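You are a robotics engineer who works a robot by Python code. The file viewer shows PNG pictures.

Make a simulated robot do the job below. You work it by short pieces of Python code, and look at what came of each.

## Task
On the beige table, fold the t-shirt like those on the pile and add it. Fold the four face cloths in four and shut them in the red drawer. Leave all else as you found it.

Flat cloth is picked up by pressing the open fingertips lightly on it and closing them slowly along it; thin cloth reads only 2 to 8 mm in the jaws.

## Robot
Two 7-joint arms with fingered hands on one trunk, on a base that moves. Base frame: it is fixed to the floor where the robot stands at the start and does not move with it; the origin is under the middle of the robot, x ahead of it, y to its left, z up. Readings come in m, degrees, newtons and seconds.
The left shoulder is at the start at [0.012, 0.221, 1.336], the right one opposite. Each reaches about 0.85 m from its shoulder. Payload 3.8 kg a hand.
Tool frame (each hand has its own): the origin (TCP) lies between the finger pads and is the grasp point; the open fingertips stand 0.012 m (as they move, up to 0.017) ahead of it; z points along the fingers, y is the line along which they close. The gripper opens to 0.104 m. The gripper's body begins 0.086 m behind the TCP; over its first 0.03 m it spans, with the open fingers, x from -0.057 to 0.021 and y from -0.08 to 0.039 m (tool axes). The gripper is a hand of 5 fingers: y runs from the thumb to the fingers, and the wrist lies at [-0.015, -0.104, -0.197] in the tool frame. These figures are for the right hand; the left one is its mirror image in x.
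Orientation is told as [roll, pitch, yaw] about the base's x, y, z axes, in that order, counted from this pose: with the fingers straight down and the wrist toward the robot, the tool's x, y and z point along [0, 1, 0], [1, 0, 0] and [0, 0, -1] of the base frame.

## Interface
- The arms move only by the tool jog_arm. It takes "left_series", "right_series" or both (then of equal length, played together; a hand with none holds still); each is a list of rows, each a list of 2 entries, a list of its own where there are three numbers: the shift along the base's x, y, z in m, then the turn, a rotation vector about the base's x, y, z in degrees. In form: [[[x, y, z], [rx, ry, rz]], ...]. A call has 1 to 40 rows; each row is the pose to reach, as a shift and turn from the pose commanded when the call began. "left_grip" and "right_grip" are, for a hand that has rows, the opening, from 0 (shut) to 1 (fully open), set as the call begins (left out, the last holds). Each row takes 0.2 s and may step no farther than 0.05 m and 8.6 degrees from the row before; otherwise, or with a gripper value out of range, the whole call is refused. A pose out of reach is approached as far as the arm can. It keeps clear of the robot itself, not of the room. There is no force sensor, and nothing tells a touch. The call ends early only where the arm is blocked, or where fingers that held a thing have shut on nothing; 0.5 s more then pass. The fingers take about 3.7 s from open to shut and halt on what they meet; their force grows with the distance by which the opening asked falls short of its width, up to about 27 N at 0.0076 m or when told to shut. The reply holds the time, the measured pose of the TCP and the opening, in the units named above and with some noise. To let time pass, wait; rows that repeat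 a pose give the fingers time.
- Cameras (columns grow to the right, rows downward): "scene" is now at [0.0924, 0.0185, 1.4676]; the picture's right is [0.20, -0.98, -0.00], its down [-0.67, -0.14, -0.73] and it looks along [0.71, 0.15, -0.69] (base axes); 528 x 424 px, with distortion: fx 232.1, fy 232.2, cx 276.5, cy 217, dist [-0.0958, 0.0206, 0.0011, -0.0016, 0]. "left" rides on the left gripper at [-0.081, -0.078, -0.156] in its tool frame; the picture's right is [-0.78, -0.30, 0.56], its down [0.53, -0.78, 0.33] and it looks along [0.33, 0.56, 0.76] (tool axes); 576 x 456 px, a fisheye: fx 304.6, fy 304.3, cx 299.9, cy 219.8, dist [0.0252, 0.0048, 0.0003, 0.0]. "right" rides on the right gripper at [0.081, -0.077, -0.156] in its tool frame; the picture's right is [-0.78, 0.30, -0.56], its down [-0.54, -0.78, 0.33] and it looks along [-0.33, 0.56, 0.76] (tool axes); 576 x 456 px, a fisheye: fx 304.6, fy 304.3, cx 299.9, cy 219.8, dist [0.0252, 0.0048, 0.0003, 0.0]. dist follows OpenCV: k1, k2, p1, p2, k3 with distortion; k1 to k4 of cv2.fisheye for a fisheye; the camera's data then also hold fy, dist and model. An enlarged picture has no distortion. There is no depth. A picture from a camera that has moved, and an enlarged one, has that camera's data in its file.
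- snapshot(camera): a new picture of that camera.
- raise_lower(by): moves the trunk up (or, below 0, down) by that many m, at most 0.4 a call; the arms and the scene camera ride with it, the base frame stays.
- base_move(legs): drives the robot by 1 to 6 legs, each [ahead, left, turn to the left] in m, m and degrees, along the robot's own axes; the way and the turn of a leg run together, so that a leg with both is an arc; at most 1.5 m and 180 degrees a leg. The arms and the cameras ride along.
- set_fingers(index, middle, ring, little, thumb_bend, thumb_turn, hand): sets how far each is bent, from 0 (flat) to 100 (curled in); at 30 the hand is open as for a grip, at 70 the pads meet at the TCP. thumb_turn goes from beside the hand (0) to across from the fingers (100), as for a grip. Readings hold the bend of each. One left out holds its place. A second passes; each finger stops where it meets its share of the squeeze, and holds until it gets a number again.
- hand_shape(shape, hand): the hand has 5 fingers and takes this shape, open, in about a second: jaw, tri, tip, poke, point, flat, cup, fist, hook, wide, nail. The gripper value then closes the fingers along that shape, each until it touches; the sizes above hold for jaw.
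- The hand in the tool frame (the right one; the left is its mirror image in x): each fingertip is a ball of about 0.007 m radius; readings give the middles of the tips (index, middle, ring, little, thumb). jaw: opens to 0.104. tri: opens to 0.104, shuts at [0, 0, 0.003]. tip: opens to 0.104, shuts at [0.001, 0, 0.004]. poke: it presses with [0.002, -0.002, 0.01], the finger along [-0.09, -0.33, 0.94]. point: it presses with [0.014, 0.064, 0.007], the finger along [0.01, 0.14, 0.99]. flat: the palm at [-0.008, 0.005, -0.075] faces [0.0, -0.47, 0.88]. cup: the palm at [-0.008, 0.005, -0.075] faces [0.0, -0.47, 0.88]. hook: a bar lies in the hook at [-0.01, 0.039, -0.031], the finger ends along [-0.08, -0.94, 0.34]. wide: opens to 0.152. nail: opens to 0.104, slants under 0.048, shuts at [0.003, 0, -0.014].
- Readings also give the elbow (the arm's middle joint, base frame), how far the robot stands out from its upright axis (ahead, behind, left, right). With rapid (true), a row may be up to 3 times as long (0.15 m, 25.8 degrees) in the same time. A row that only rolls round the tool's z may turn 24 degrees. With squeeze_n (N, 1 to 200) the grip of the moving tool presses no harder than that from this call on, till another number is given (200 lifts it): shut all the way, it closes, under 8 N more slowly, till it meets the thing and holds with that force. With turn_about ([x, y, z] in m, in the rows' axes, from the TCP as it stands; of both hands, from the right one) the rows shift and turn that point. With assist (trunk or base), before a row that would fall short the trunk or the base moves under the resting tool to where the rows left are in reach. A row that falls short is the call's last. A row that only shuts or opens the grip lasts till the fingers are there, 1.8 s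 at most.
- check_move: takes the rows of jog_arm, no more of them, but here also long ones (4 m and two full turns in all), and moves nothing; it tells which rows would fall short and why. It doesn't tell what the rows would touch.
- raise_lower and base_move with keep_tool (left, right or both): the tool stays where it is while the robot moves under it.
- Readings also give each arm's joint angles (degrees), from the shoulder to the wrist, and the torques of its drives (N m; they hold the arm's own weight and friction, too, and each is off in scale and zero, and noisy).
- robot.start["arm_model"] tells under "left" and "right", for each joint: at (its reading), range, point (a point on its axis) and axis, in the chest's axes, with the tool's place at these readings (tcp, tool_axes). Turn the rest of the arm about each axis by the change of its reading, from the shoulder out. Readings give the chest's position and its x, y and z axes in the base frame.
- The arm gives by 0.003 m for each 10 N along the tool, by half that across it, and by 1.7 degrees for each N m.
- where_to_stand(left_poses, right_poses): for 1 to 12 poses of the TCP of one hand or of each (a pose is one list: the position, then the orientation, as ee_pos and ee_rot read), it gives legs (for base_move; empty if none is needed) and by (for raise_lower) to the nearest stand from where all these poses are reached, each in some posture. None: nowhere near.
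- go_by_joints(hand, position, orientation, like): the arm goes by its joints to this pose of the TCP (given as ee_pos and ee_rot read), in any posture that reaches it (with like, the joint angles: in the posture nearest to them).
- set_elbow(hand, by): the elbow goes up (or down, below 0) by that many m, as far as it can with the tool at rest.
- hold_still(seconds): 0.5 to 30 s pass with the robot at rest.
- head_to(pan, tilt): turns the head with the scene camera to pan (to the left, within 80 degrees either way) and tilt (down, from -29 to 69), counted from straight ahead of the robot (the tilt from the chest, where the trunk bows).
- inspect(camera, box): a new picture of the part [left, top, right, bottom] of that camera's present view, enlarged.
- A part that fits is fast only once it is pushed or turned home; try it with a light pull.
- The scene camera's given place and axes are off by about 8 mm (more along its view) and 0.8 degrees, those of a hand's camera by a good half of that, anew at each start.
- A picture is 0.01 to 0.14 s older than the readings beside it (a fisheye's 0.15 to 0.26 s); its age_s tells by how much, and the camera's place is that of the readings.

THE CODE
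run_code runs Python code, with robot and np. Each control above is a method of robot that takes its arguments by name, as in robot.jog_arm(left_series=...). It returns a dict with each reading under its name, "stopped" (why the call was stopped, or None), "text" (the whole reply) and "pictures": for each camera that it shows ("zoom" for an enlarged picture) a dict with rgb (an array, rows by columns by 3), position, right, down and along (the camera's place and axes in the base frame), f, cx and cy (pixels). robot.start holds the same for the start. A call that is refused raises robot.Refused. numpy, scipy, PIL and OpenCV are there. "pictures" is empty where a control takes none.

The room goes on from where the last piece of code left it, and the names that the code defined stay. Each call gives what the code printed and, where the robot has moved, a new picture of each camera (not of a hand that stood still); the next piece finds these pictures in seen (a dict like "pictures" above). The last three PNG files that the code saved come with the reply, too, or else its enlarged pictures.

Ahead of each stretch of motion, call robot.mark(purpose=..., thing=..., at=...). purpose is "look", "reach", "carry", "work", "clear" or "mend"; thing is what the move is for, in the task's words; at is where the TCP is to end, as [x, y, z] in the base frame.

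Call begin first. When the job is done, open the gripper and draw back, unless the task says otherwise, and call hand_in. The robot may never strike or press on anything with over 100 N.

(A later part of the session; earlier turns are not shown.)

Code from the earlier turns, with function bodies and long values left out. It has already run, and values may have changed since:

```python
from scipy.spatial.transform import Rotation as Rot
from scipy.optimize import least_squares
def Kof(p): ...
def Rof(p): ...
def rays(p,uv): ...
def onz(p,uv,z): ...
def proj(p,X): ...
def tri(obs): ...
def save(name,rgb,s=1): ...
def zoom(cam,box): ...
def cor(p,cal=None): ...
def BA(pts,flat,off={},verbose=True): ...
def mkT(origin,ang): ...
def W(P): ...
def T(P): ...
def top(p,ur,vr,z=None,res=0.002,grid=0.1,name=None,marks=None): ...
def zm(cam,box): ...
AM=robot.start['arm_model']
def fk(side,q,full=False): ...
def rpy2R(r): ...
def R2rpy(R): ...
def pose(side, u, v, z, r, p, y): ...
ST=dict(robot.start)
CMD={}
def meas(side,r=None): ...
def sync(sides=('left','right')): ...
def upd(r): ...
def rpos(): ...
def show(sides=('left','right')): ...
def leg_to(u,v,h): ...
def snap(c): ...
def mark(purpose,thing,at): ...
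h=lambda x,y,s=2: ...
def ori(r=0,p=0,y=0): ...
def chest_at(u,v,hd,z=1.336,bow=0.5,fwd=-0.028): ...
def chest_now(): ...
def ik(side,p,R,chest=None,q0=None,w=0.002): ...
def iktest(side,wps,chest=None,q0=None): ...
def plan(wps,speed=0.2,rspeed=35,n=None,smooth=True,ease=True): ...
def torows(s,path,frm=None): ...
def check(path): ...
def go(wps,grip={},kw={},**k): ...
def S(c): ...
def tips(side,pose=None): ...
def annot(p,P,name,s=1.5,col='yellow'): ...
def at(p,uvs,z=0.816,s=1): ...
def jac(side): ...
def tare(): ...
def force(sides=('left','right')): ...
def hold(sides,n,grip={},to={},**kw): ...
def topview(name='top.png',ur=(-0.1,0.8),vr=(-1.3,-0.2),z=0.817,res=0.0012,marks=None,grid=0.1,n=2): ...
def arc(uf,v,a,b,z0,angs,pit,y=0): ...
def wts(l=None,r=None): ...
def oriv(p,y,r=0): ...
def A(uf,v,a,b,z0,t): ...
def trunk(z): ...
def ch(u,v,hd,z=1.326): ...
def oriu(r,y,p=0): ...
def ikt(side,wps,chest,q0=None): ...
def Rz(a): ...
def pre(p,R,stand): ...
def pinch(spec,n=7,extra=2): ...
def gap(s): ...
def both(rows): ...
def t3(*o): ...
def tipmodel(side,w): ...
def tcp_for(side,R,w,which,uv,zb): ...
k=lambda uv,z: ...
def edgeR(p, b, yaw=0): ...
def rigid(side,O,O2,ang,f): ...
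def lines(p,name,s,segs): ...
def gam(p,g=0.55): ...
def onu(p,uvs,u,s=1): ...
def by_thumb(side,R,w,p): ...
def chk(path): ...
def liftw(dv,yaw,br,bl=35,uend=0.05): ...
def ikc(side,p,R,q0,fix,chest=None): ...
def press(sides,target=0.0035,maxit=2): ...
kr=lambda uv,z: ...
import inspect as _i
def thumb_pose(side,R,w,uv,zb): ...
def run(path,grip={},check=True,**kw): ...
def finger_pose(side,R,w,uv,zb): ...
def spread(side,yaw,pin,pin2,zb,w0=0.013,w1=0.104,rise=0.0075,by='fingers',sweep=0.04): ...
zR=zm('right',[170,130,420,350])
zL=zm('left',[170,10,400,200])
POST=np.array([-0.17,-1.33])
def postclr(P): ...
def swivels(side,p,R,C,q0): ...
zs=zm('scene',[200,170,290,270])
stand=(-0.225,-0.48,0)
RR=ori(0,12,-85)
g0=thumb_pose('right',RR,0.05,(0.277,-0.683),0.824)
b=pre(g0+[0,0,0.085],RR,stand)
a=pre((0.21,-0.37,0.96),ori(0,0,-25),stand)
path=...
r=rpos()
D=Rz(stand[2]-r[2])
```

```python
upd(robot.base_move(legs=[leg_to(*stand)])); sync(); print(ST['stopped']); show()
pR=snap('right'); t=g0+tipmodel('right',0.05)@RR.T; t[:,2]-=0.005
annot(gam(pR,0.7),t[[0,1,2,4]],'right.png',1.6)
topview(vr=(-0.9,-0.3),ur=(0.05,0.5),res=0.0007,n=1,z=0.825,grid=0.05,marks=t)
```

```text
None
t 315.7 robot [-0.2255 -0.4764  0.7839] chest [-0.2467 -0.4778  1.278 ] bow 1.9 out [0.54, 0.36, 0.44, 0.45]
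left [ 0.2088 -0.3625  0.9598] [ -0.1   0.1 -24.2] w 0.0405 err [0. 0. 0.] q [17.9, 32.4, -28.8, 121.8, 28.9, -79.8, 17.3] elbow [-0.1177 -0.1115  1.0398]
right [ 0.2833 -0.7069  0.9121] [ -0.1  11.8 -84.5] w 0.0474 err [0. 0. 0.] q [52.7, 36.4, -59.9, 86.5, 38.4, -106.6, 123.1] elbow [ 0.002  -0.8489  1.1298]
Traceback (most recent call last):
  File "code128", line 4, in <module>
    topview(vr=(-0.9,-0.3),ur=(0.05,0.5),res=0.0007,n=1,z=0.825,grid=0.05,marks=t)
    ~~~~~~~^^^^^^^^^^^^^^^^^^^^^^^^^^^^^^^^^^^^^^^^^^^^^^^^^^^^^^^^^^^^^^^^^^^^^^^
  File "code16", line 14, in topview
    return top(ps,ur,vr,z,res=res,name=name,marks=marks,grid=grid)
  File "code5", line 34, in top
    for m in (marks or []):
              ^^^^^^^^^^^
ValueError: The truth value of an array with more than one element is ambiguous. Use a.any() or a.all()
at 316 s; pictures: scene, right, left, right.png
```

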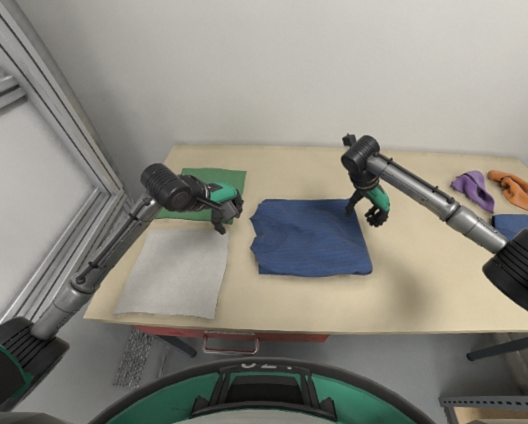

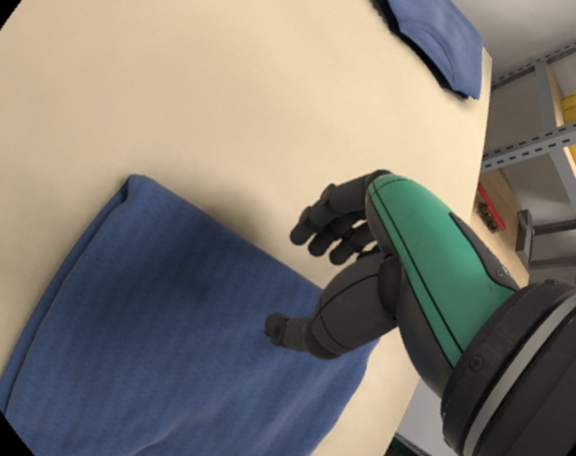

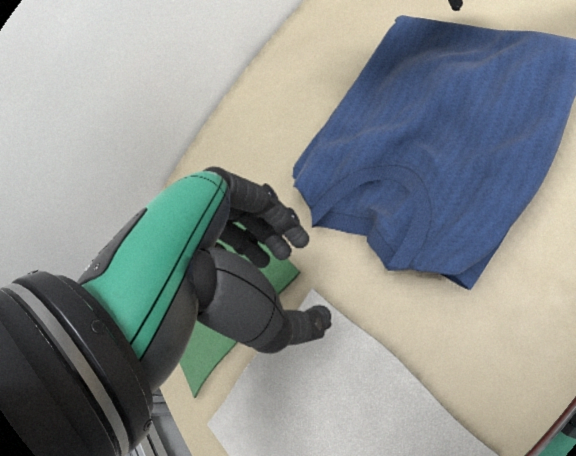

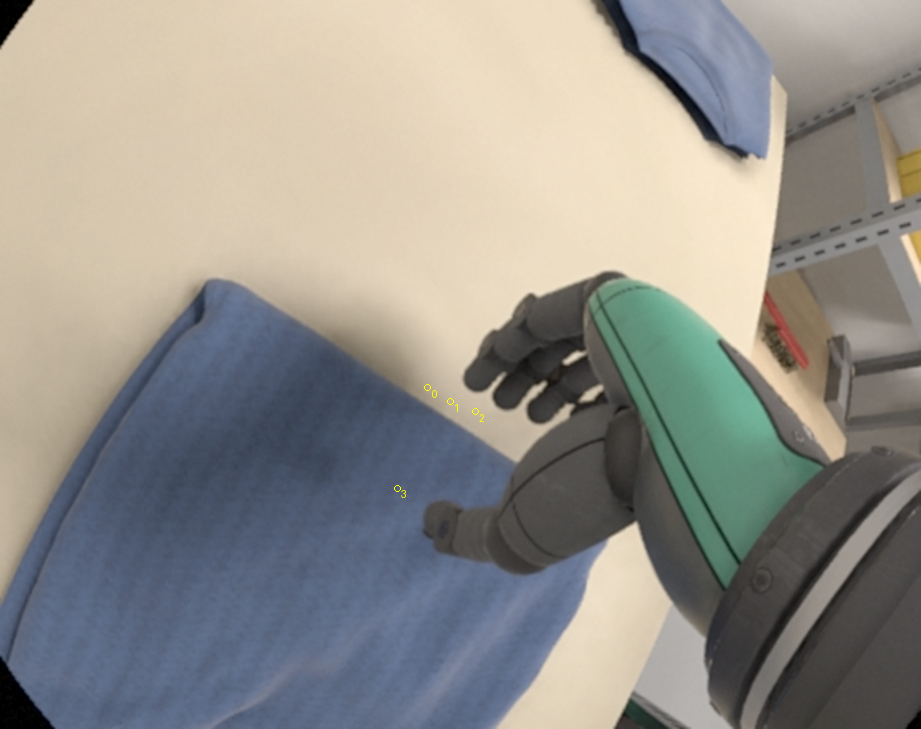

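```python
RR=ori(0,12,-86)
g0=finger_pose('right',RR,0.05,(0.280,-0.747),0.8165); print(g0,g0+tipmodel('right',0.05)@RR.T)
mark('reach','t-shirt',g0)
go({'right':[(g0+[0,0,0.02],RR),(g0,RR)]},speed=0.1)
show(['right']); print(tips('right'))
save('right.png',gam(zm('right',[180,150,420,390]),0.7)['rgb'],1.1)
save('z.png',gam(zm('scene',[320,180,400,280]),0.7)['rgb'],1.5)
```

```text
[ 0.2804 -0.7164  0.8341] [[ 0.2885 -0.7464  0.8235]
 [ 0.2715 -0.7476  0.8235]
 [ 0.2552 -0.7505  0.8272]
 [ 0.24   -0.7553  0.8397]
 [ 0.2781 -0.6836  0.838 ]]
t 317.2 robot [-0.2255 -0.4764  0.6839] chest [-0.2483 -0.4791  1.2781] bow 1.8 out [0.54, 0.36, 0.44, 0.44]
right [ 0.2801 -0.7186  0.8363] [  0.1  11.6 -85.7] w 0.0471 err [-0.3 -2.2  2.2] q [47.4, 33.8, -61.5, 78.1, 33.9, -97.3, 123.8] elbow [-0.0087 -0.8377  1.1069]
[[ 0.2885 -0.7479  0.8265]
 [ 0.2719 -0.7491  0.8261]
 [ 0.2545 -0.7528  0.8294]
 [ 0.2401 -0.758   0.8408]
 [ 0.2775 -0.686   0.8396]]
at 317 s; pictures: scene, right, right.png, z.png
```

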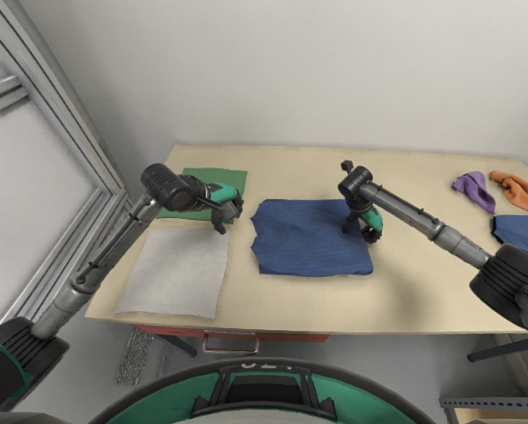

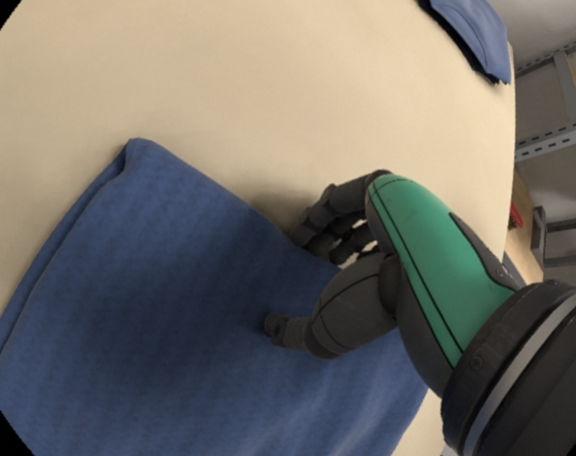

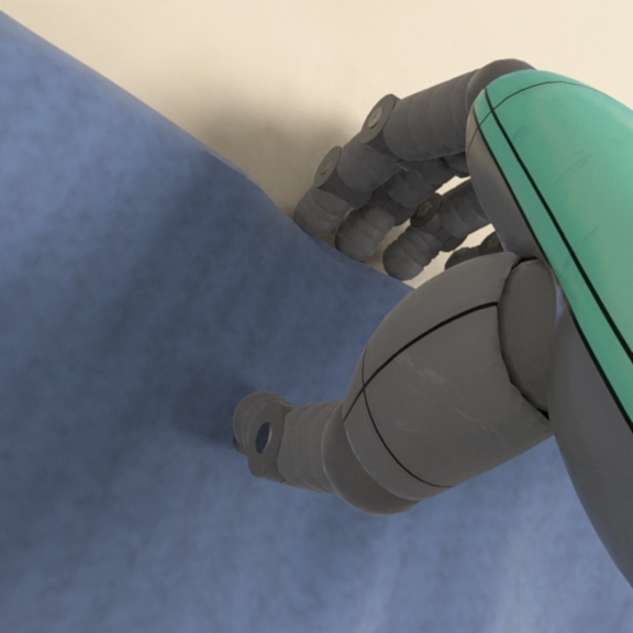

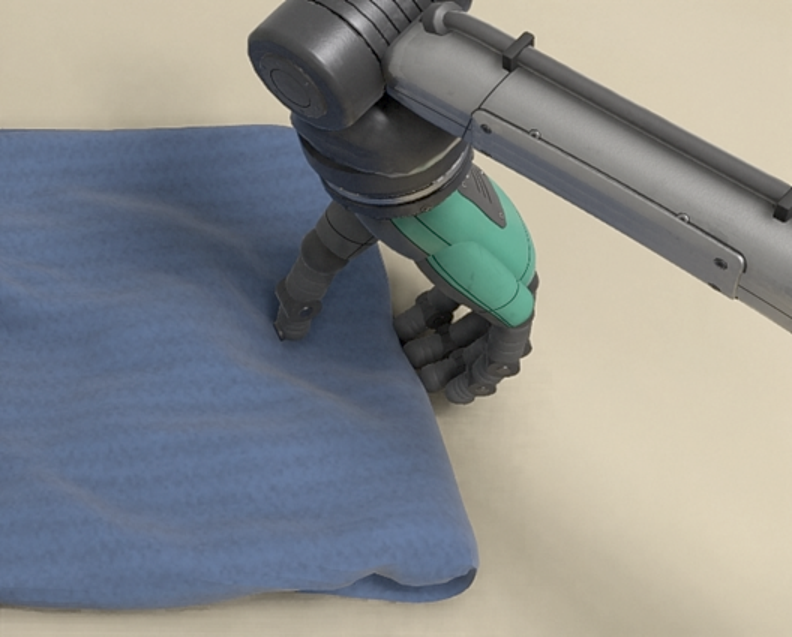

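```python
th=np.array([0.278,-0.686,0.8365]); path={'right':[]}
for w,an in [(0.047,15),(0.042,17),(0.036,19),(0.031,21),(0.025,23),(0.02,24),(0.015,24),(0.012,24),(0.012,24),(0.012,24)]:
    R=ori(0,an,-86); path['right'].append((by_thumb('right',R,w,th),R))
mark('work','t-shirt',path['right'][-1][0])
run(path,grip={'right':0})
show(['right']); print(tips('right'),gap('right'))
save('right.png',gam(zm('right',[180,150,420,390]),0.7)['rgb'],1.1)
save('z.png',gam(zm('scene',[320,180,400,280]),0.7)['rgb'],1.5)
```

```text
t 319.7 robot [-0.2255 -0.4764  0.6839] chest [-0.247  -0.4793  1.2777] bow 1.9 out [0.54, 0.36, 0.44, 0.45]
right [ 0.2784 -0.7014  0.8343] [ -0.1  23.9 -86.2] w 0.0 err [-0.6 -1.4  0.8] q [45.2, 36.5, -57.0, 79.2, 43.4, -91.1, 121.1] elbow [-0.0188 -0.8509  1.106 ]
[[ 0.2846 -0.7035  0.8277]
 [ 0.2674 -0.7048  0.8284]
 [ 0.2513 -0.704   0.8332]
 [ 0.2357 -0.7116  0.8447]
 [ 0.2782 -0.6883  0.8355]] [17.4 17.2 13.6]
at 320 s; pictures: scene, right, right.png, z.png
```

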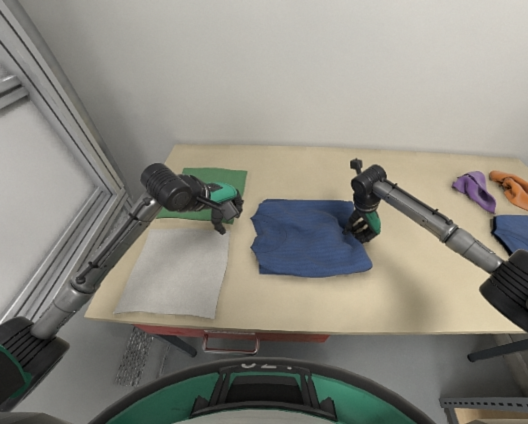

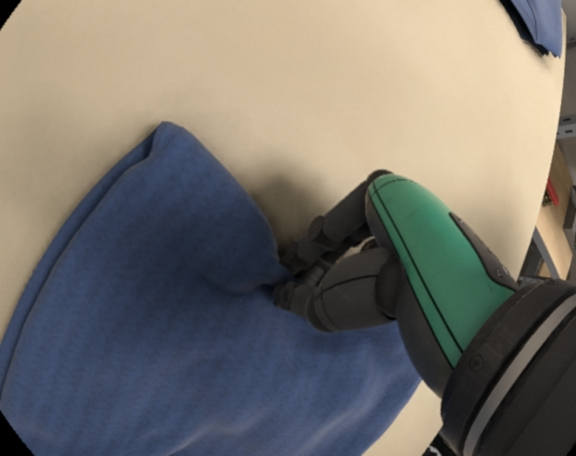

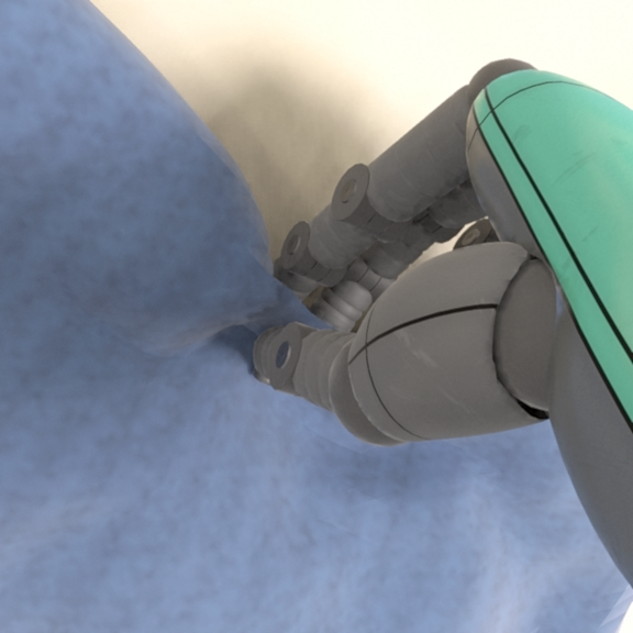

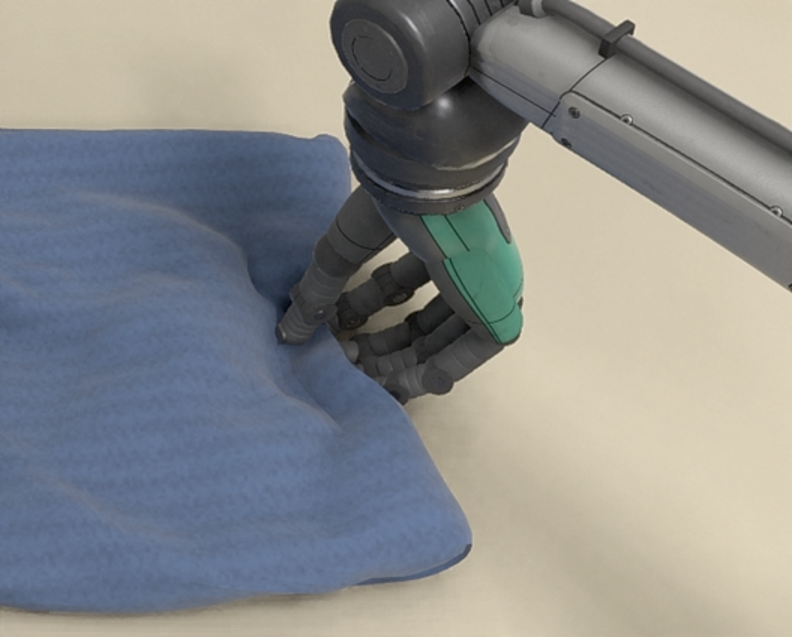

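```python
RR=ori(0,15,-86)
wr=[((0.272,-0.74,0.85),ori(0,22,-86)),((0.245,-0.86,0.885),ori(0,18,-86)),((0.222,-1.0,0.915),RR)]
mark('carry','t-shirt',wr[-1][0])
go({'right':wr},speed=0.12)
show(['right']); print(gap('right'))
save('z.png',gam(zm('scene',[320,160,528,310]),0.7)['rgb'],1.6)
```

```text
t 323.7 robot [-0.2255 -0.4764  0.6839] chest [-0.2467 -0.4796  1.2782] bow 1.8 out [0.51, 0.36, 0.44, 0.59]
right [ 0.2217 -1.0015  0.9146] [  0.2  14.9 -85.9] w 0.0 err [-0.3 -1.5 -0.4] q [37.3, 72.1, -46.3, 84.4, 54.0, -81.6, 98.1] elbow [-0.12   -0.9706  1.2   ]
[17.2 17.2 13.6]
at 324 s; pictures: scene, right, z.png
```

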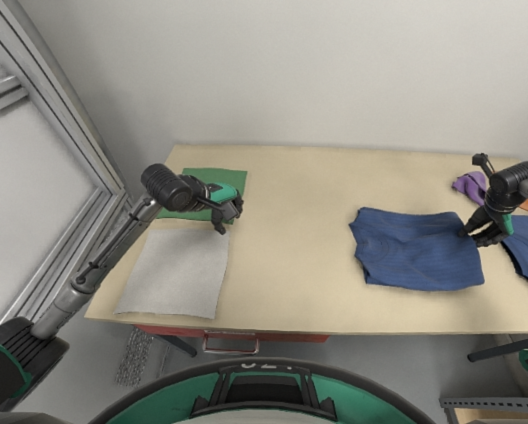

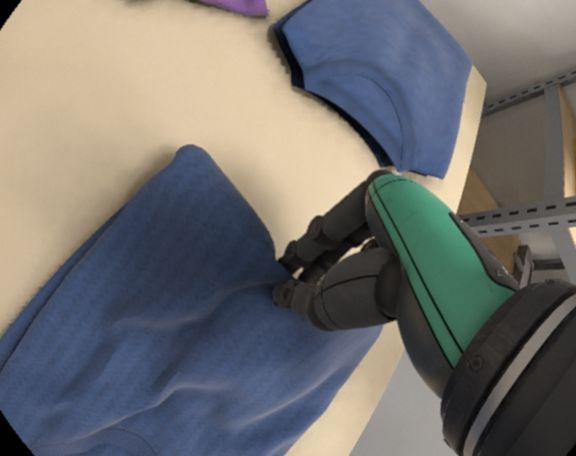

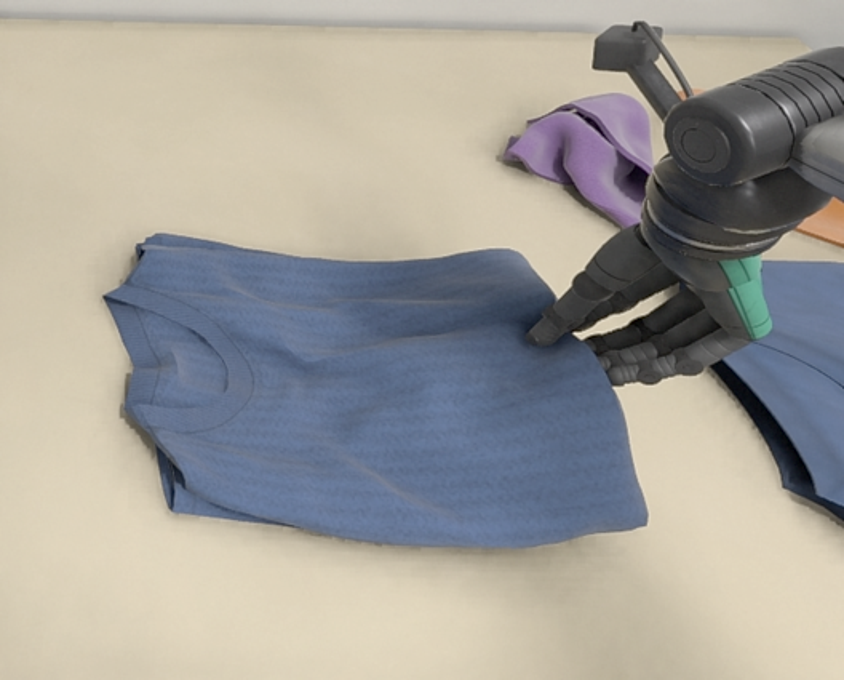

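```python
zs=zm('scene',[320,160,528,310]); pR=snap('right'); pL=snap('left')
print(t3((zs,510,250,1.6),(pR,190,147,1)))
save('left.png',gam(pL,0.7)['rgb'],1.5)
zL=zm('left',[300,0,540,120]); save('z.png',gam(zL,0.7)['rgb'],1.5)
for z in [0.82,0.84,0.86,0.88]: print(at(zs,[(648,525)],z,1.6))
print(at(zs,[(172,512),(158,235),(105,295),(125,412)],0.825,1.6))
```

```text
(array([ 0.3326, -1.0371,  0.8785]), [0.0028, 0.0028])
[[ 0.1195 -1.0682  0.82  ]]
[[ 0.1107 -1.048   0.84  ]]
[[ 0.1019 -1.0278  0.86  ]]
[[ 0.0931 -1.0075  0.88  ]]
[[ 0.1165 -0.7187  0.825 ]
 [ 0.3895 -0.7667  0.825 ]
 [ 0.3162 -0.7044  0.825 ]
 [ 0.1987 -0.7     0.825 ]]
at 324 s; pictures: left.png, z.png
```

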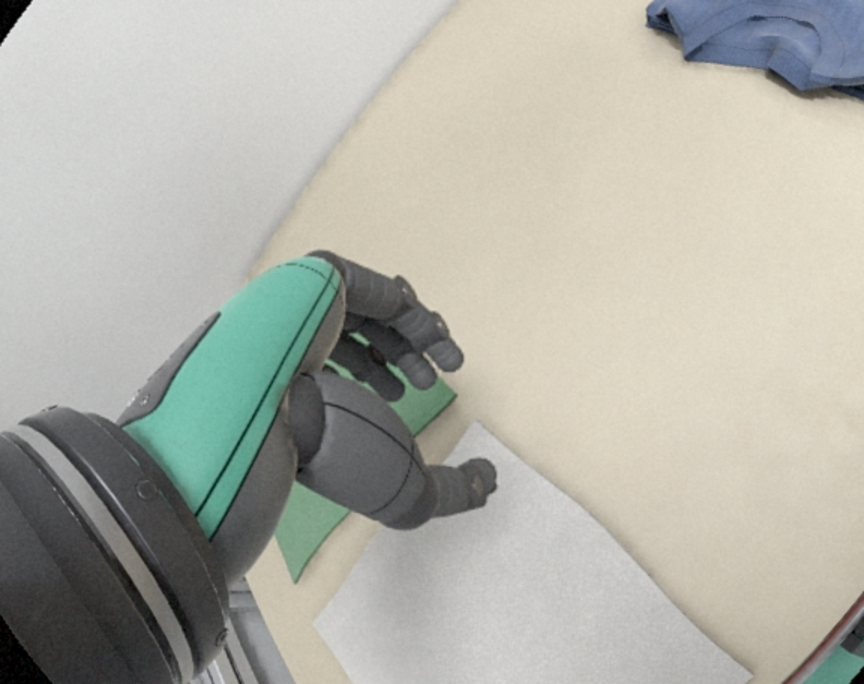

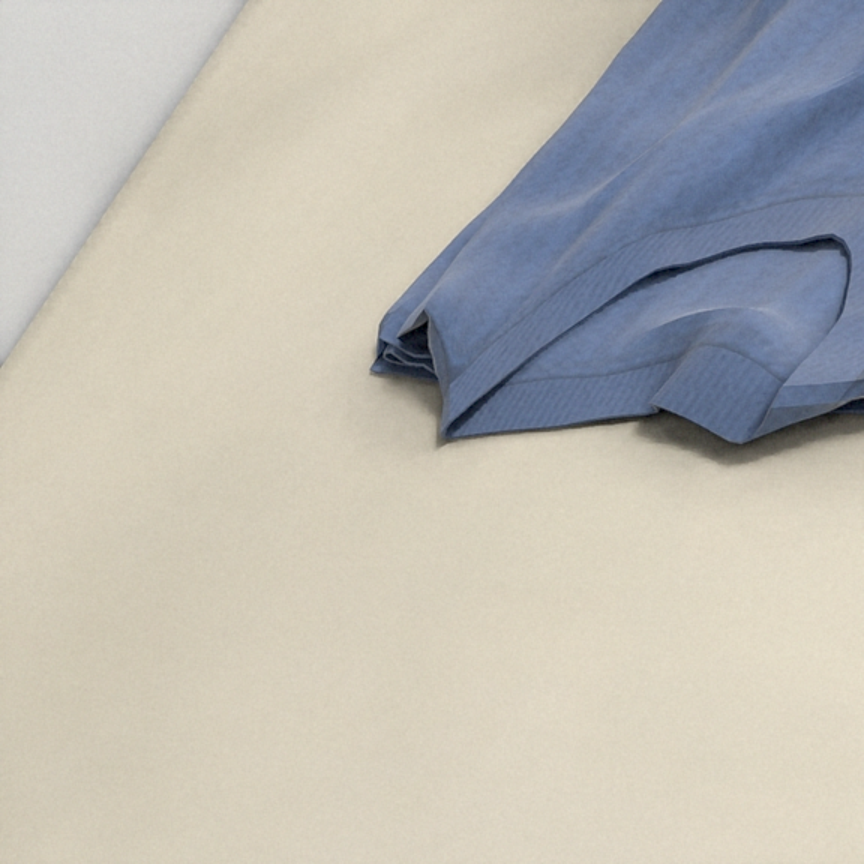

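```python
RR=ori(0,8,-86)
wr=[((0.214,-1.08,0.932),ori(0,12,-86)),((0.211,-1.19,0.938),RR)]
mark('carry','t-shirt',wr[-1][0])
go({'right':wr},speed=0.12)
show(['right']); print(gap('right'))
upd(robot.head_to(pan=-35,tilt=45))
save('z.png',gam(zm('scene',[180,100,460,330]),0.7)['rgb'],1.6)
```

```text
t 326.3 robot [-0.2255 -0.4764  0.6839] chest [-0.2468 -0.4796  1.2778] bow 1.9 out [0.51, 0.36, 0.44, 0.77]
right [ 0.211 -1.191  0.938] [  0.1   7.9 -86.2] w 0.0 err [ 0. -1.  0.] q [47.5, 68.6, -46.5, 49.7, 50.4, -69.7, 70.2] elbow [-0.0954 -0.9624  1.203 ]
[16.6 17.4 13. ]
at 328 s; pictures: scene, right, z.png
```

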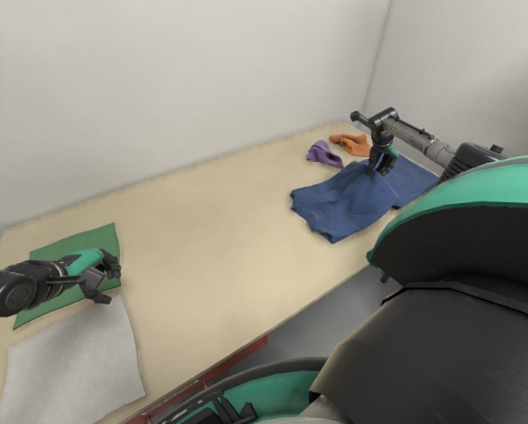

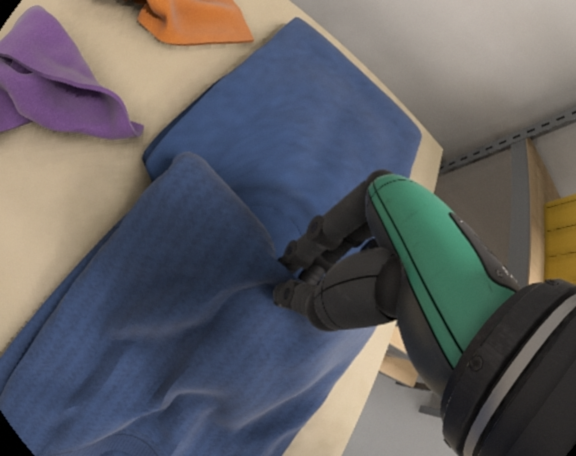

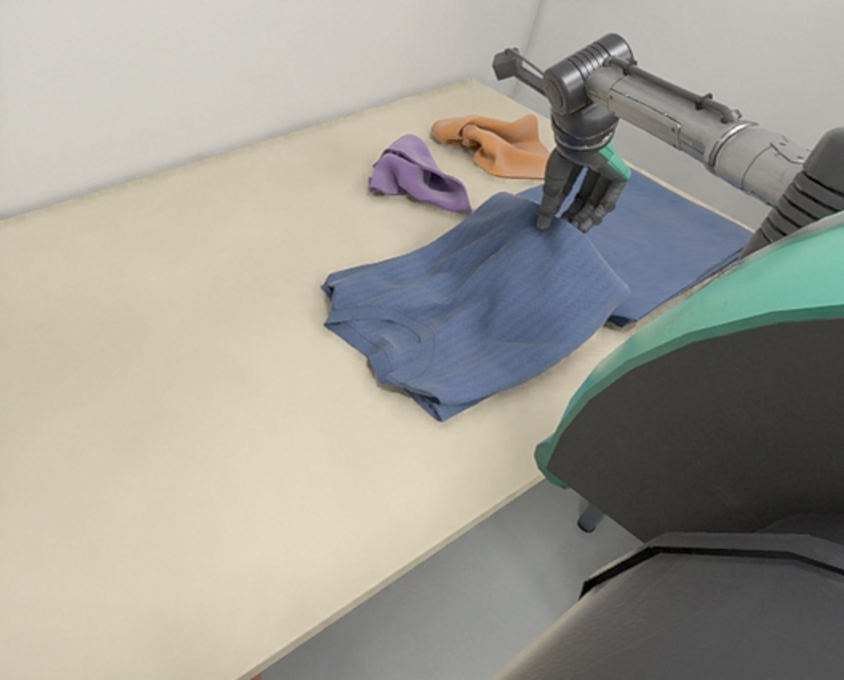

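```python
upd(robot.set_elbow(hand='right',by=-0.075)); sync(['right']); show(['right'])
e=T(np.array(ST['right_elbow']))+[0,-0.29,0]; print(e,np.hypot(*(e[:2]-POST))-0.085)
```

```text
t 329.4 robot [-0.2255 -0.4764  0.6839] chest [-0.2465 -0.4793  1.277 ] bow 1.9 out [0.51, 0.36, 0.44, 0.77]
right [ 0.2108 -1.1907  0.9378] [  0.    8.1 -86.1] w 0.0 err [0. 0. 0.] q [34.5, 48.9, 8.5, 49.8, 10.5, -79.4, 53.3] elbow [-0.0743 -0.9213  1.1328]
[-0.0743 -1.2113  1.1328] 0.0675391191010054
at 329 s; pictures: scene
```

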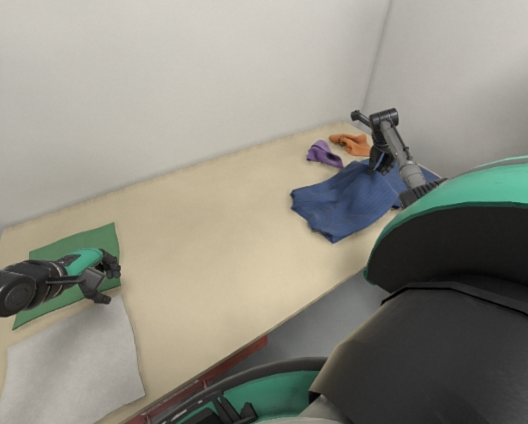

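```python
r=rpos()
mark('carry','t-shirt',(0.211,-1.45,0.938))
upd(robot.base_move(legs=[leg_to(r[0],r[1]-0.26,r[2])])); sync(); print(ST['stopped']); show(); print(gap('right'))
zs=zm('scene',[230,120,450,300]); save('z.png',gam(zs,0.7)['rgb'],1.7)
```

```text
None
t 331.7 robot [-0.2254 -0.7369  1.0839] chest [-0.2449 -0.7379  1.2769] bow 1.9 out [0.51, 0.37, 0.44, 0.77]
left [ 0.2099 -0.6199  0.96  ] [ -0.1   0.2 -23.9] w 0.0405 err [0. 0. 0.] q [18.0, 32.4, -28.8, 121.9, 28.9, -80.0, 17.3] elbow [-0.1166 -0.3718  1.039 ]
right [ 0.2174 -1.4468  0.9392] [ -0.1   7.9 -85.8] w 0.0 err [0. 0. 0.] q [34.6, 49.0, 8.2, 49.8, 10.6, -79.4, 53.5] elbow [-0.0698 -1.1804  1.133 ]
[16.6 17.4 13. ]
at 332 s; pictures: scene, right, left, z.png
```

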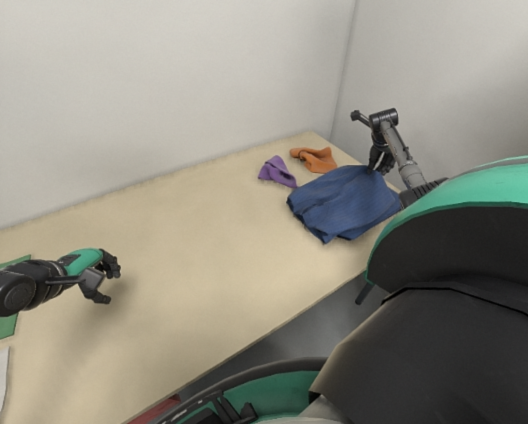

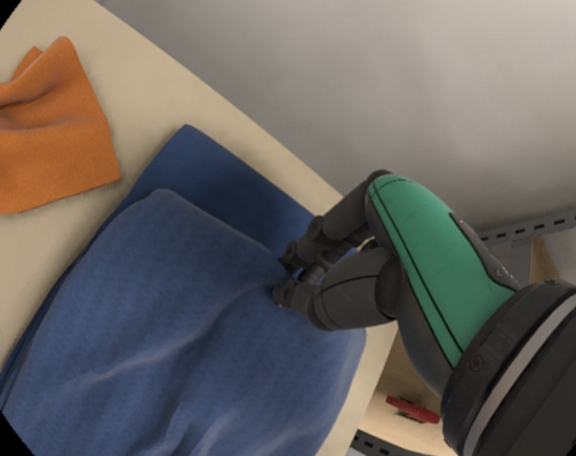

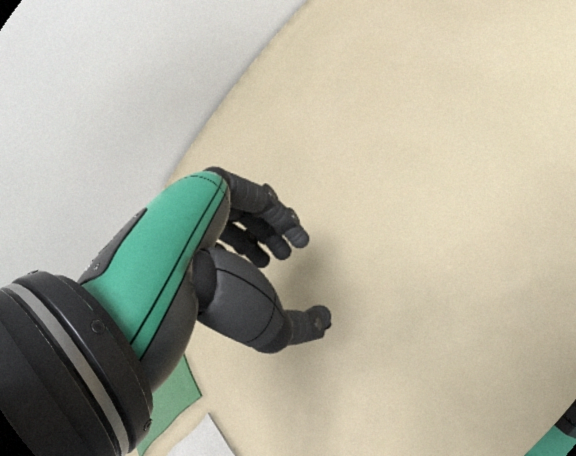

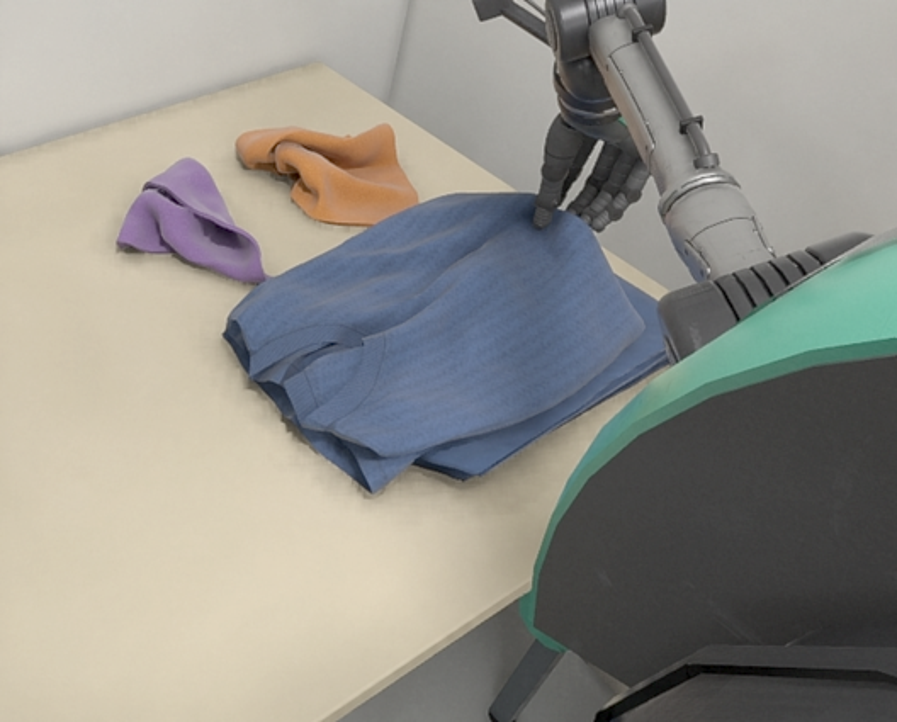

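```python
pR=snap('right'); print('pile corner',at(pR,[(187,124)],0.846))
RR=ori(0,0,-87)
wr=[((0.213,-1.482,0.912),ori(0,3,-86)),((0.212,-1.505,0.876),RR)]
print(chk(plan({'right':wr},speed=0.08))); ikt('right',wr,chest_now())
mark('carry','t-shirt',wr[-1][0])
go({'right':wr},speed=0.07)
show(['right']); print(gap('right'))
zs=zm('scene',[250,130,430,280]); save('z.png',gam(zs,0.7)['rgb'],1.7)
```

```text
pile corner [[ 0.3527 -1.539   0.846 ]]
['right hand would fall short: row 7 (row 7: the arm is stretched; short by 0.004 m and 0.0 degrees; the last pose is in reach with the trunk moved by -']
  r [ 0.213 -1.482  0.912] err 0mm 0deg [ 39  49   5  39   7 -68  54] elb [-0.06 -1.18  1.14] wr [ 0.19 -1.39  1.11]
  r [ 0.212 -1.505  0.876] err 2mm 0deg [ 55  47  -3  11  -1 -50  56] elb [-0.02 -1.17  1.18] wr [ 0.19 -1.4   1.07]
['right hand would fall short: row 8 (row 8: the arm is stretched; short by 0.004 m and 0.0 degrees; the last pose is in reach with the trunk moved by -']
Traceback (most recent call last):
  File "code136", line 6, in <module>
    go({'right':wr},speed=0.07)
    ~~^^^^^^^^^^^^^^^^^^^^^^^^^
  File "code11", line 62, in go
    def go(wps,grip={},kw={},**k): return run(plan(wps,**k),grip,**kw)
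                                          ~~~^^^^^^^^^^^^^^^^^^^^^^^^^
  File "code115", line 5, in run
    if not any('every row' in l for l in c): print(c); raise RuntimeError('not in reach, nothing moved')
                                                       ^^^^^^^^^^^^^^^^^^^^^^^^^^^^^^^^^^^^^^^^^^^^^^^^^
RuntimeError: not in reach, nothing moved
at 332 s; pictures: scene
```

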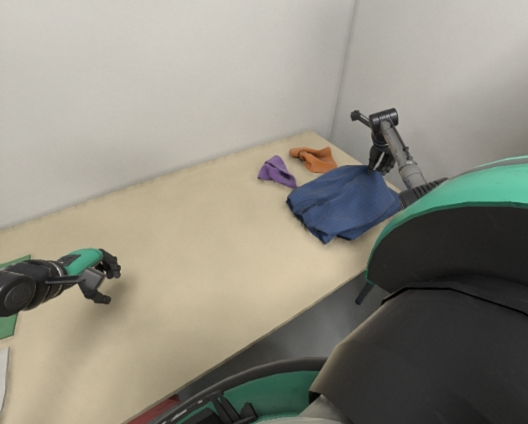

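```python
r=rpos()
upd(robot.base_move(legs=[leg_to(r[0],r[1]-0.045,r[2])])); sync(); print(ST['stopped']); show(['right'])
RR=ori(0,4,-87)
go({'right':[((0.212,-1.507,0.876),RR)]},speed=0.07)
show(['right']); print(gap('right'))
zs=zm('scene',[250,130,430,280]); save('z.png',gam(zs,0.7)['rgb'],1.7)
```

```text
None
t 333.9 robot [-0.2256 -0.7829  1.2839] chest [-0.2445 -0.7837  1.2772] bow 1.9 out [0.51, 0.37, 0.44, 0.77]
right [ 0.2175 -1.4922  0.9385] [ -0.1   8.  -85.8] w 0.0 err [0. 0. 0.] q [34.6, 49.0, 8.2, 49.8, 10.6, -79.3, 53.5] elbow [-0.0691 -1.2252  1.133 ]
t 335.6 robot [-0.2256 -0.7826  1.2839] chest [-0.2449 -0.7838  1.2772] bow 1.9 out [0.51, 0.37, 0.44, 0.78]
right [ 0.2125 -1.5073  0.8764] [  0.1   4.1 -86.7] w 0.0 err [ 0.5 -0.3  0.4] q [34.5, 46.3, 6.0, 40.2, 6.2, -67.1, 57.5] elbow [-0.0641 -1.2144  1.1239]
[16.6 17.5 12. ]
at 336 s; pictures: scene, right, left, z.png
```

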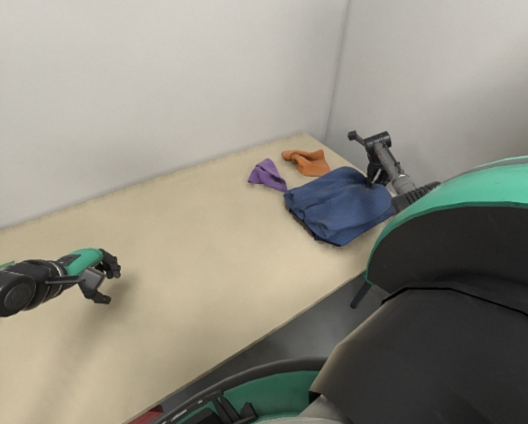

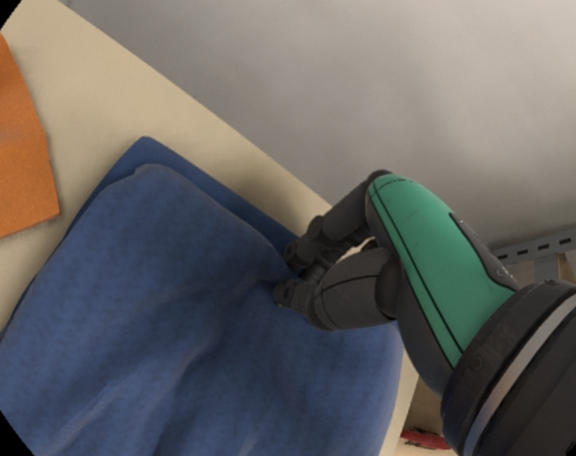

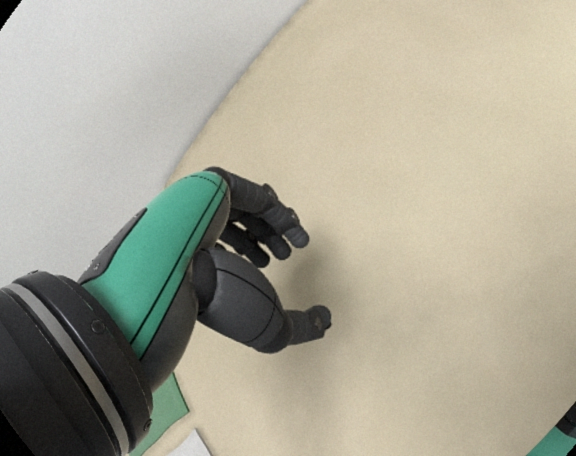

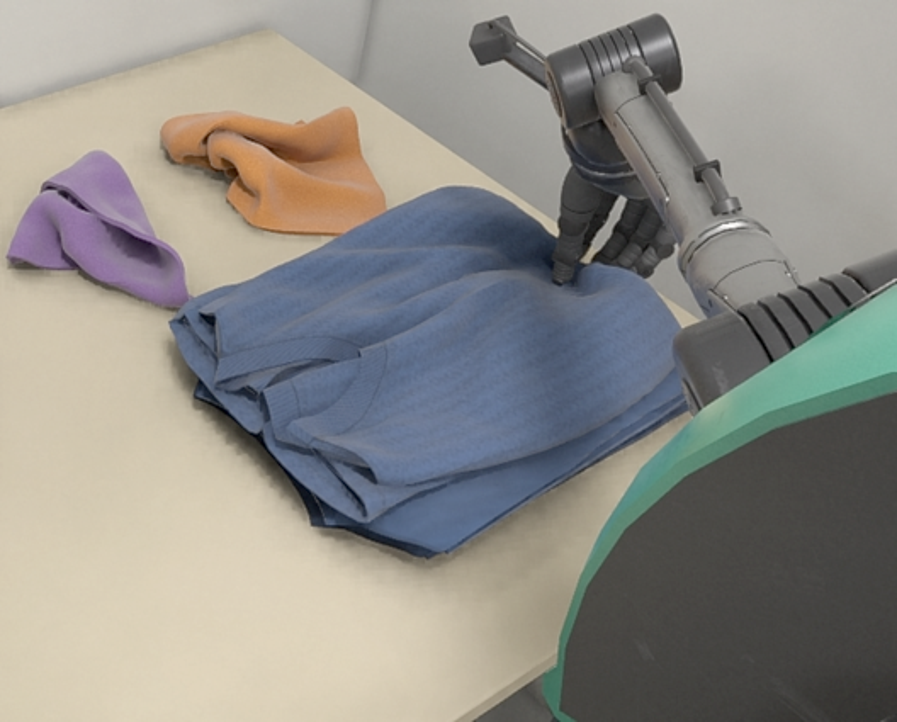

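```python
print(at(zs,[(175,322),(365,520),(378,482),(215,318),(217,385),(280,435)],0.86,1.7))
print(at(zs,[(197,398),(315,525),(432,556)],0.834,1.7))
top([zs],(0.0,0.5),(-1.62,-1.12),0.862,res=0.0007,name='top.png',grid=0.05);
pR=snap('right'); top([pR],(0.0,0.5),(-1.62,-1.12),0.87,res=0.0007,name='top2.png',grid=0.05);
```

```text
[[ 0.3387 -1.1998  0.86  ]
 [ 0.1163 -1.1967  0.86  ]
 [ 0.1359 -1.2255  0.86  ]
 [ 0.3264 -1.2289  0.86  ]
 [ 0.2666 -1.1873  0.86  ]
 [ 0.204  -1.1959  0.86  ]]
[[ 0.2832 -1.1834  0.834 ]
 [ 0.1436 -1.1824  0.834 ]
 [ 0.0825 -1.232   0.834 ]]
at 336 s; pictures: top.png, top2.png
```

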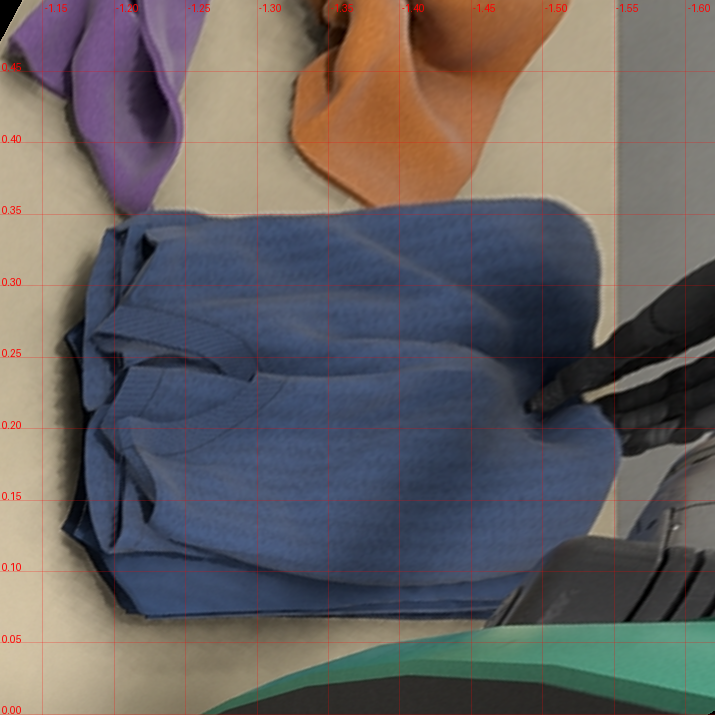

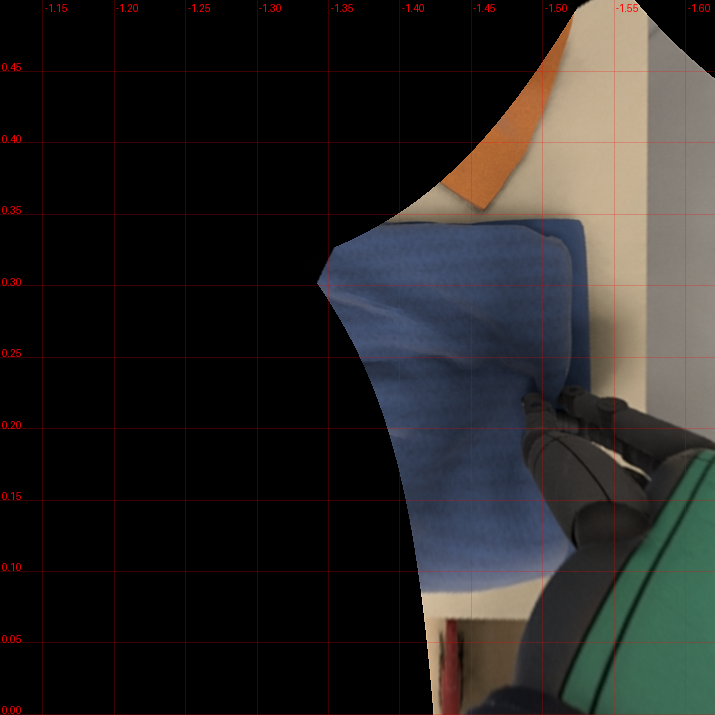

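```python
R0=ori(0,2,-87); R1=ori(0,-4,-87)
a=np.array([0.211,-1.519,0.873])
path=plan({'right':[(a,R0)]},n=2)
mark('carry','t-shirt',a); run(path)
wr=[(a+[0,-0.008,0.001],ori(0,0,-87)),(a+[0,-0.018,0.004],R1),(a+[0,-0.02,0.025],R1),(a+[0,0.0,0.075],R1)]
path=plan({'right':wr},speed=0.04); print(len(path['right']))
mark('clear','t-shirt',wr[-1][0]); run(path,grip={'right':0.42})
show(['right'])
zs=zm('scene',[250,130,430,280]); save('z.png',gam(zs,0.7)['rgb'],1.7)
top([zs],(0.0,0.5),(-1.62,-1.12),0.862,res=0.0007,name='top.png',grid=0.05);
```

```text
25
['right hand would fall short: row 4, 5, 6, 7, 8, 9, 10, 11, 12, 13, 14, 15, 16, 17, 18, 19, 20, 21, 22, 23, 24, 25 (row 4: the arm is stretched; short ']
Traceback (most recent call last):
  File "code139", line 7, in <module>
    mark('clear','t-shirt',wr[-1][0]); run(path,grip={'right':0.42})
                                       ~~~^^^^^^^^^^^^^^^^^^^^^^^^^^
  File "code115", line 5, in run
    if not any('every row' in l for l in c): print(c); raise RuntimeError('not in reach, nothing moved')
                                                       ^^^^^^^^^^^^^^^^^^^^^^^^^^^^^^^^^^^^^^^^^^^^^^^^^
RuntimeError: not in reach, nothing moved
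at 337 s; pictures: scene, right
```

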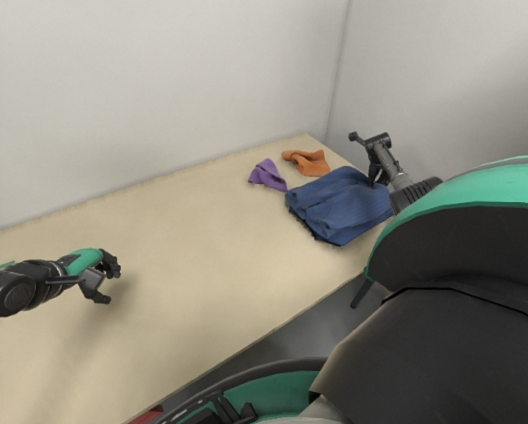

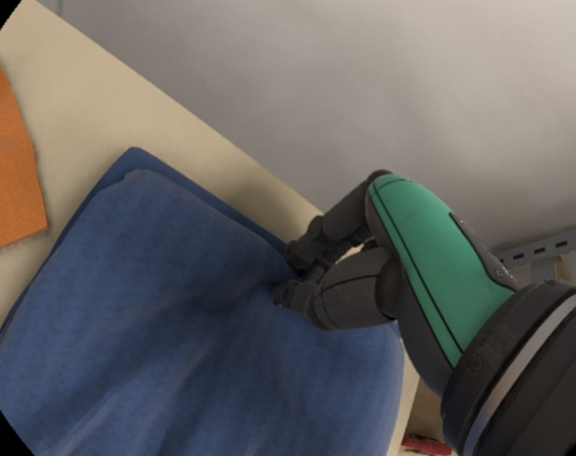

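```python
show(['right'])
print(CMD['right'])
for pt in [-4,-10,-16]:
    ikt('right',[(a+[0,-0.018,0.004],ori(0,pt,-87))],chest_now())
print(robot.check_move(right_series=torows('right',path['right'][:6]))['text'][:900])
```

```text
t 336.6 robot [-0.2257 -0.7824  1.2839] chest [-0.2452 -0.7828  1.277 ] bow 1.9 out [0.51, 0.37, 0.44, 0.79]
right [ 0.2111 -1.5175  0.8751] [ -0.1   2.3 -87.1] w 0.0 err [0.1 1.5 2.1] q [36.9, 46.4, 4.6, 36.3, 4.3, -64.2, 58.1] elbow [-0.0578 -1.2148  1.1301]
(array([ 0.211, -1.519,  0.873]), array([[ 0.9986,  0.0523, -0.0018],
       [ 0.0523, -0.998 ,  0.0349],
       [ 0.    , -0.0349, -0.9994]]))
  r [ 0.211 -1.537  0.877] err 74mm 10deg [ 63  40  34  11 -42 -88 131] elb [-0.   -1.2   1.19] wr [ 0.23 -1.42  1.1 ]
  r [ 0.211 -1.537  0.877] err 66mm 9deg [ 62  39  36  11 -48 -86 135] elb [ 0.   -1.2   1.19] wr [ 0.23 -1.41  1.09]
  r [ 0.211 -1.537  0.877] err 59mm 8deg [ 62  38  38  11 -53 -84 139] elb [ 0.01 -1.19  1.19] wr [ 0.24 -1.4   1.09]
right hand would fall short: row 4, 5, 6 (row 4: the arm is stretched; short by 0.002 m and 7.0 degrees; the last pose is in reach with the trunk moved by -0.1 m; with assist the robot looks for a place from which the rows are in reach)
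right fingertips at the last pose, as now bent (base frame): [[1.396, -0.791, 0.868], [1.377, -0.787, 0.868], [1.363, -0.778, 0.872], [1.348, -0.775, 0.885], [1.394, -0.774, 0.869]]
at 337 s; pictures: scene
```

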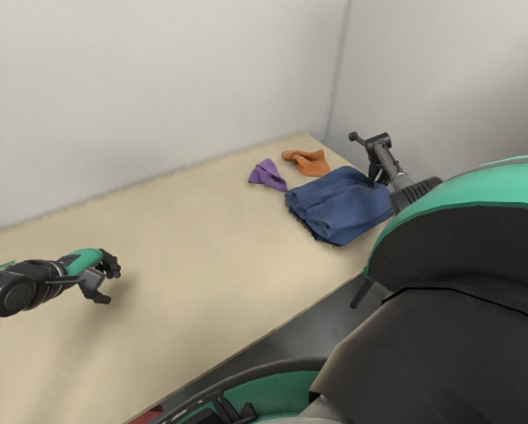

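```python
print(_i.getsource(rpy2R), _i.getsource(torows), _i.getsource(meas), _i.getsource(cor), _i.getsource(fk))
R0=np.array([[0,1,0],[1,0,0],[0,0,-1.]])
print(ori(0,2,-87))
import types
used=set()
for n,f in list(globals().items()):
    if isinstance(f,types.FunctionType):
        def names(c):
            s=set(c.co_names)
            for k_ in c.co_consts:
                if isinstance(k_,types.CodeType): s|=names(k_)
            return s
        used|={x for x in names(f.__code__) if x in globals() and not isinstance(globals()[x],(types.FunctionType,types.ModuleType))}
print(sorted(used))
```

```text
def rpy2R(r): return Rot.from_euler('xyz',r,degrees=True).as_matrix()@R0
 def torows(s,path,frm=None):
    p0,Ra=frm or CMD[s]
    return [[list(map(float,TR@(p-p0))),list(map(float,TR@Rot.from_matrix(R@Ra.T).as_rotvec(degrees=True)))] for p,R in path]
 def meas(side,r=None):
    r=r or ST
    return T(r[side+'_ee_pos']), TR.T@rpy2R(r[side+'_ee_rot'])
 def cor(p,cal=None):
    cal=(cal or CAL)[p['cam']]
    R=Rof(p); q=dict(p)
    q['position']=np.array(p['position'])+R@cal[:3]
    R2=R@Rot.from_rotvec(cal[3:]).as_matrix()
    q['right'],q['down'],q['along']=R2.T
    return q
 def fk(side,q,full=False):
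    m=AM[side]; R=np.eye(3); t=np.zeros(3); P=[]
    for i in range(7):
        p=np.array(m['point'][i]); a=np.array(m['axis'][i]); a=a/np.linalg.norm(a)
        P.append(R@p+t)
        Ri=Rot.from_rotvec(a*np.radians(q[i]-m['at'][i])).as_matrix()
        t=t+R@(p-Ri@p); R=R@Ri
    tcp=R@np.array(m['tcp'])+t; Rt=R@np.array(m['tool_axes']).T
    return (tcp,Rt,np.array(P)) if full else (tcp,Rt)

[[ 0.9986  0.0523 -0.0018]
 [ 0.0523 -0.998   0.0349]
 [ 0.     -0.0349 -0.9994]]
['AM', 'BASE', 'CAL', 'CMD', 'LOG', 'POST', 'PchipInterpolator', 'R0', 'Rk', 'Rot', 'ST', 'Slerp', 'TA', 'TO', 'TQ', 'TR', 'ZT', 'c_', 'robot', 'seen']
at 337 s; pictures: none, as the robot has not moved
```

```python
Rb=ori(0,-4,-87)
wr=[(a+[0,-0.008,0.002],ori(0,0,-87)),(a+[0,-0.018,0.005],Rb),(a+[0,-0.02,0.025],Rb),(a+[0,0.0,0.075],Rb)]
path=plan({'right':wr},speed=0.045); print(len(path['right']))
mark('clear','t-shirt',wr[-1][0]); run(path,grip={'right':0.42})
show(['right'])
zs=zm('scene',[250,130,430,280]); save('z.png',gam(zs,0.7)['rgb'],1.7)
top([zs],(0.0,0.5),(-1.62,-1.12),0.862,res=0.0007,name='top.png',grid=0.05);
```

```text
12
t 339.9 robot [-0.2256 -0.7826  1.2839] chest [-0.2446 -0.7841  1.2769] bow 1.9 out [0.51, 0.37, 0.44, 0.8]
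right [ 0.2106 -1.52    0.9479] [ -0.1  -4.1 -87. ] w 0.0442 err [-0.4 -1.  -0.1] q [27.6, 49.9, 7.9, 56.4, 3.6, -75.2, 60.7] elbow [-0.0891 -1.2278  1.1221]
at 340 s; pictures: scene, right, z.png, top.png
```

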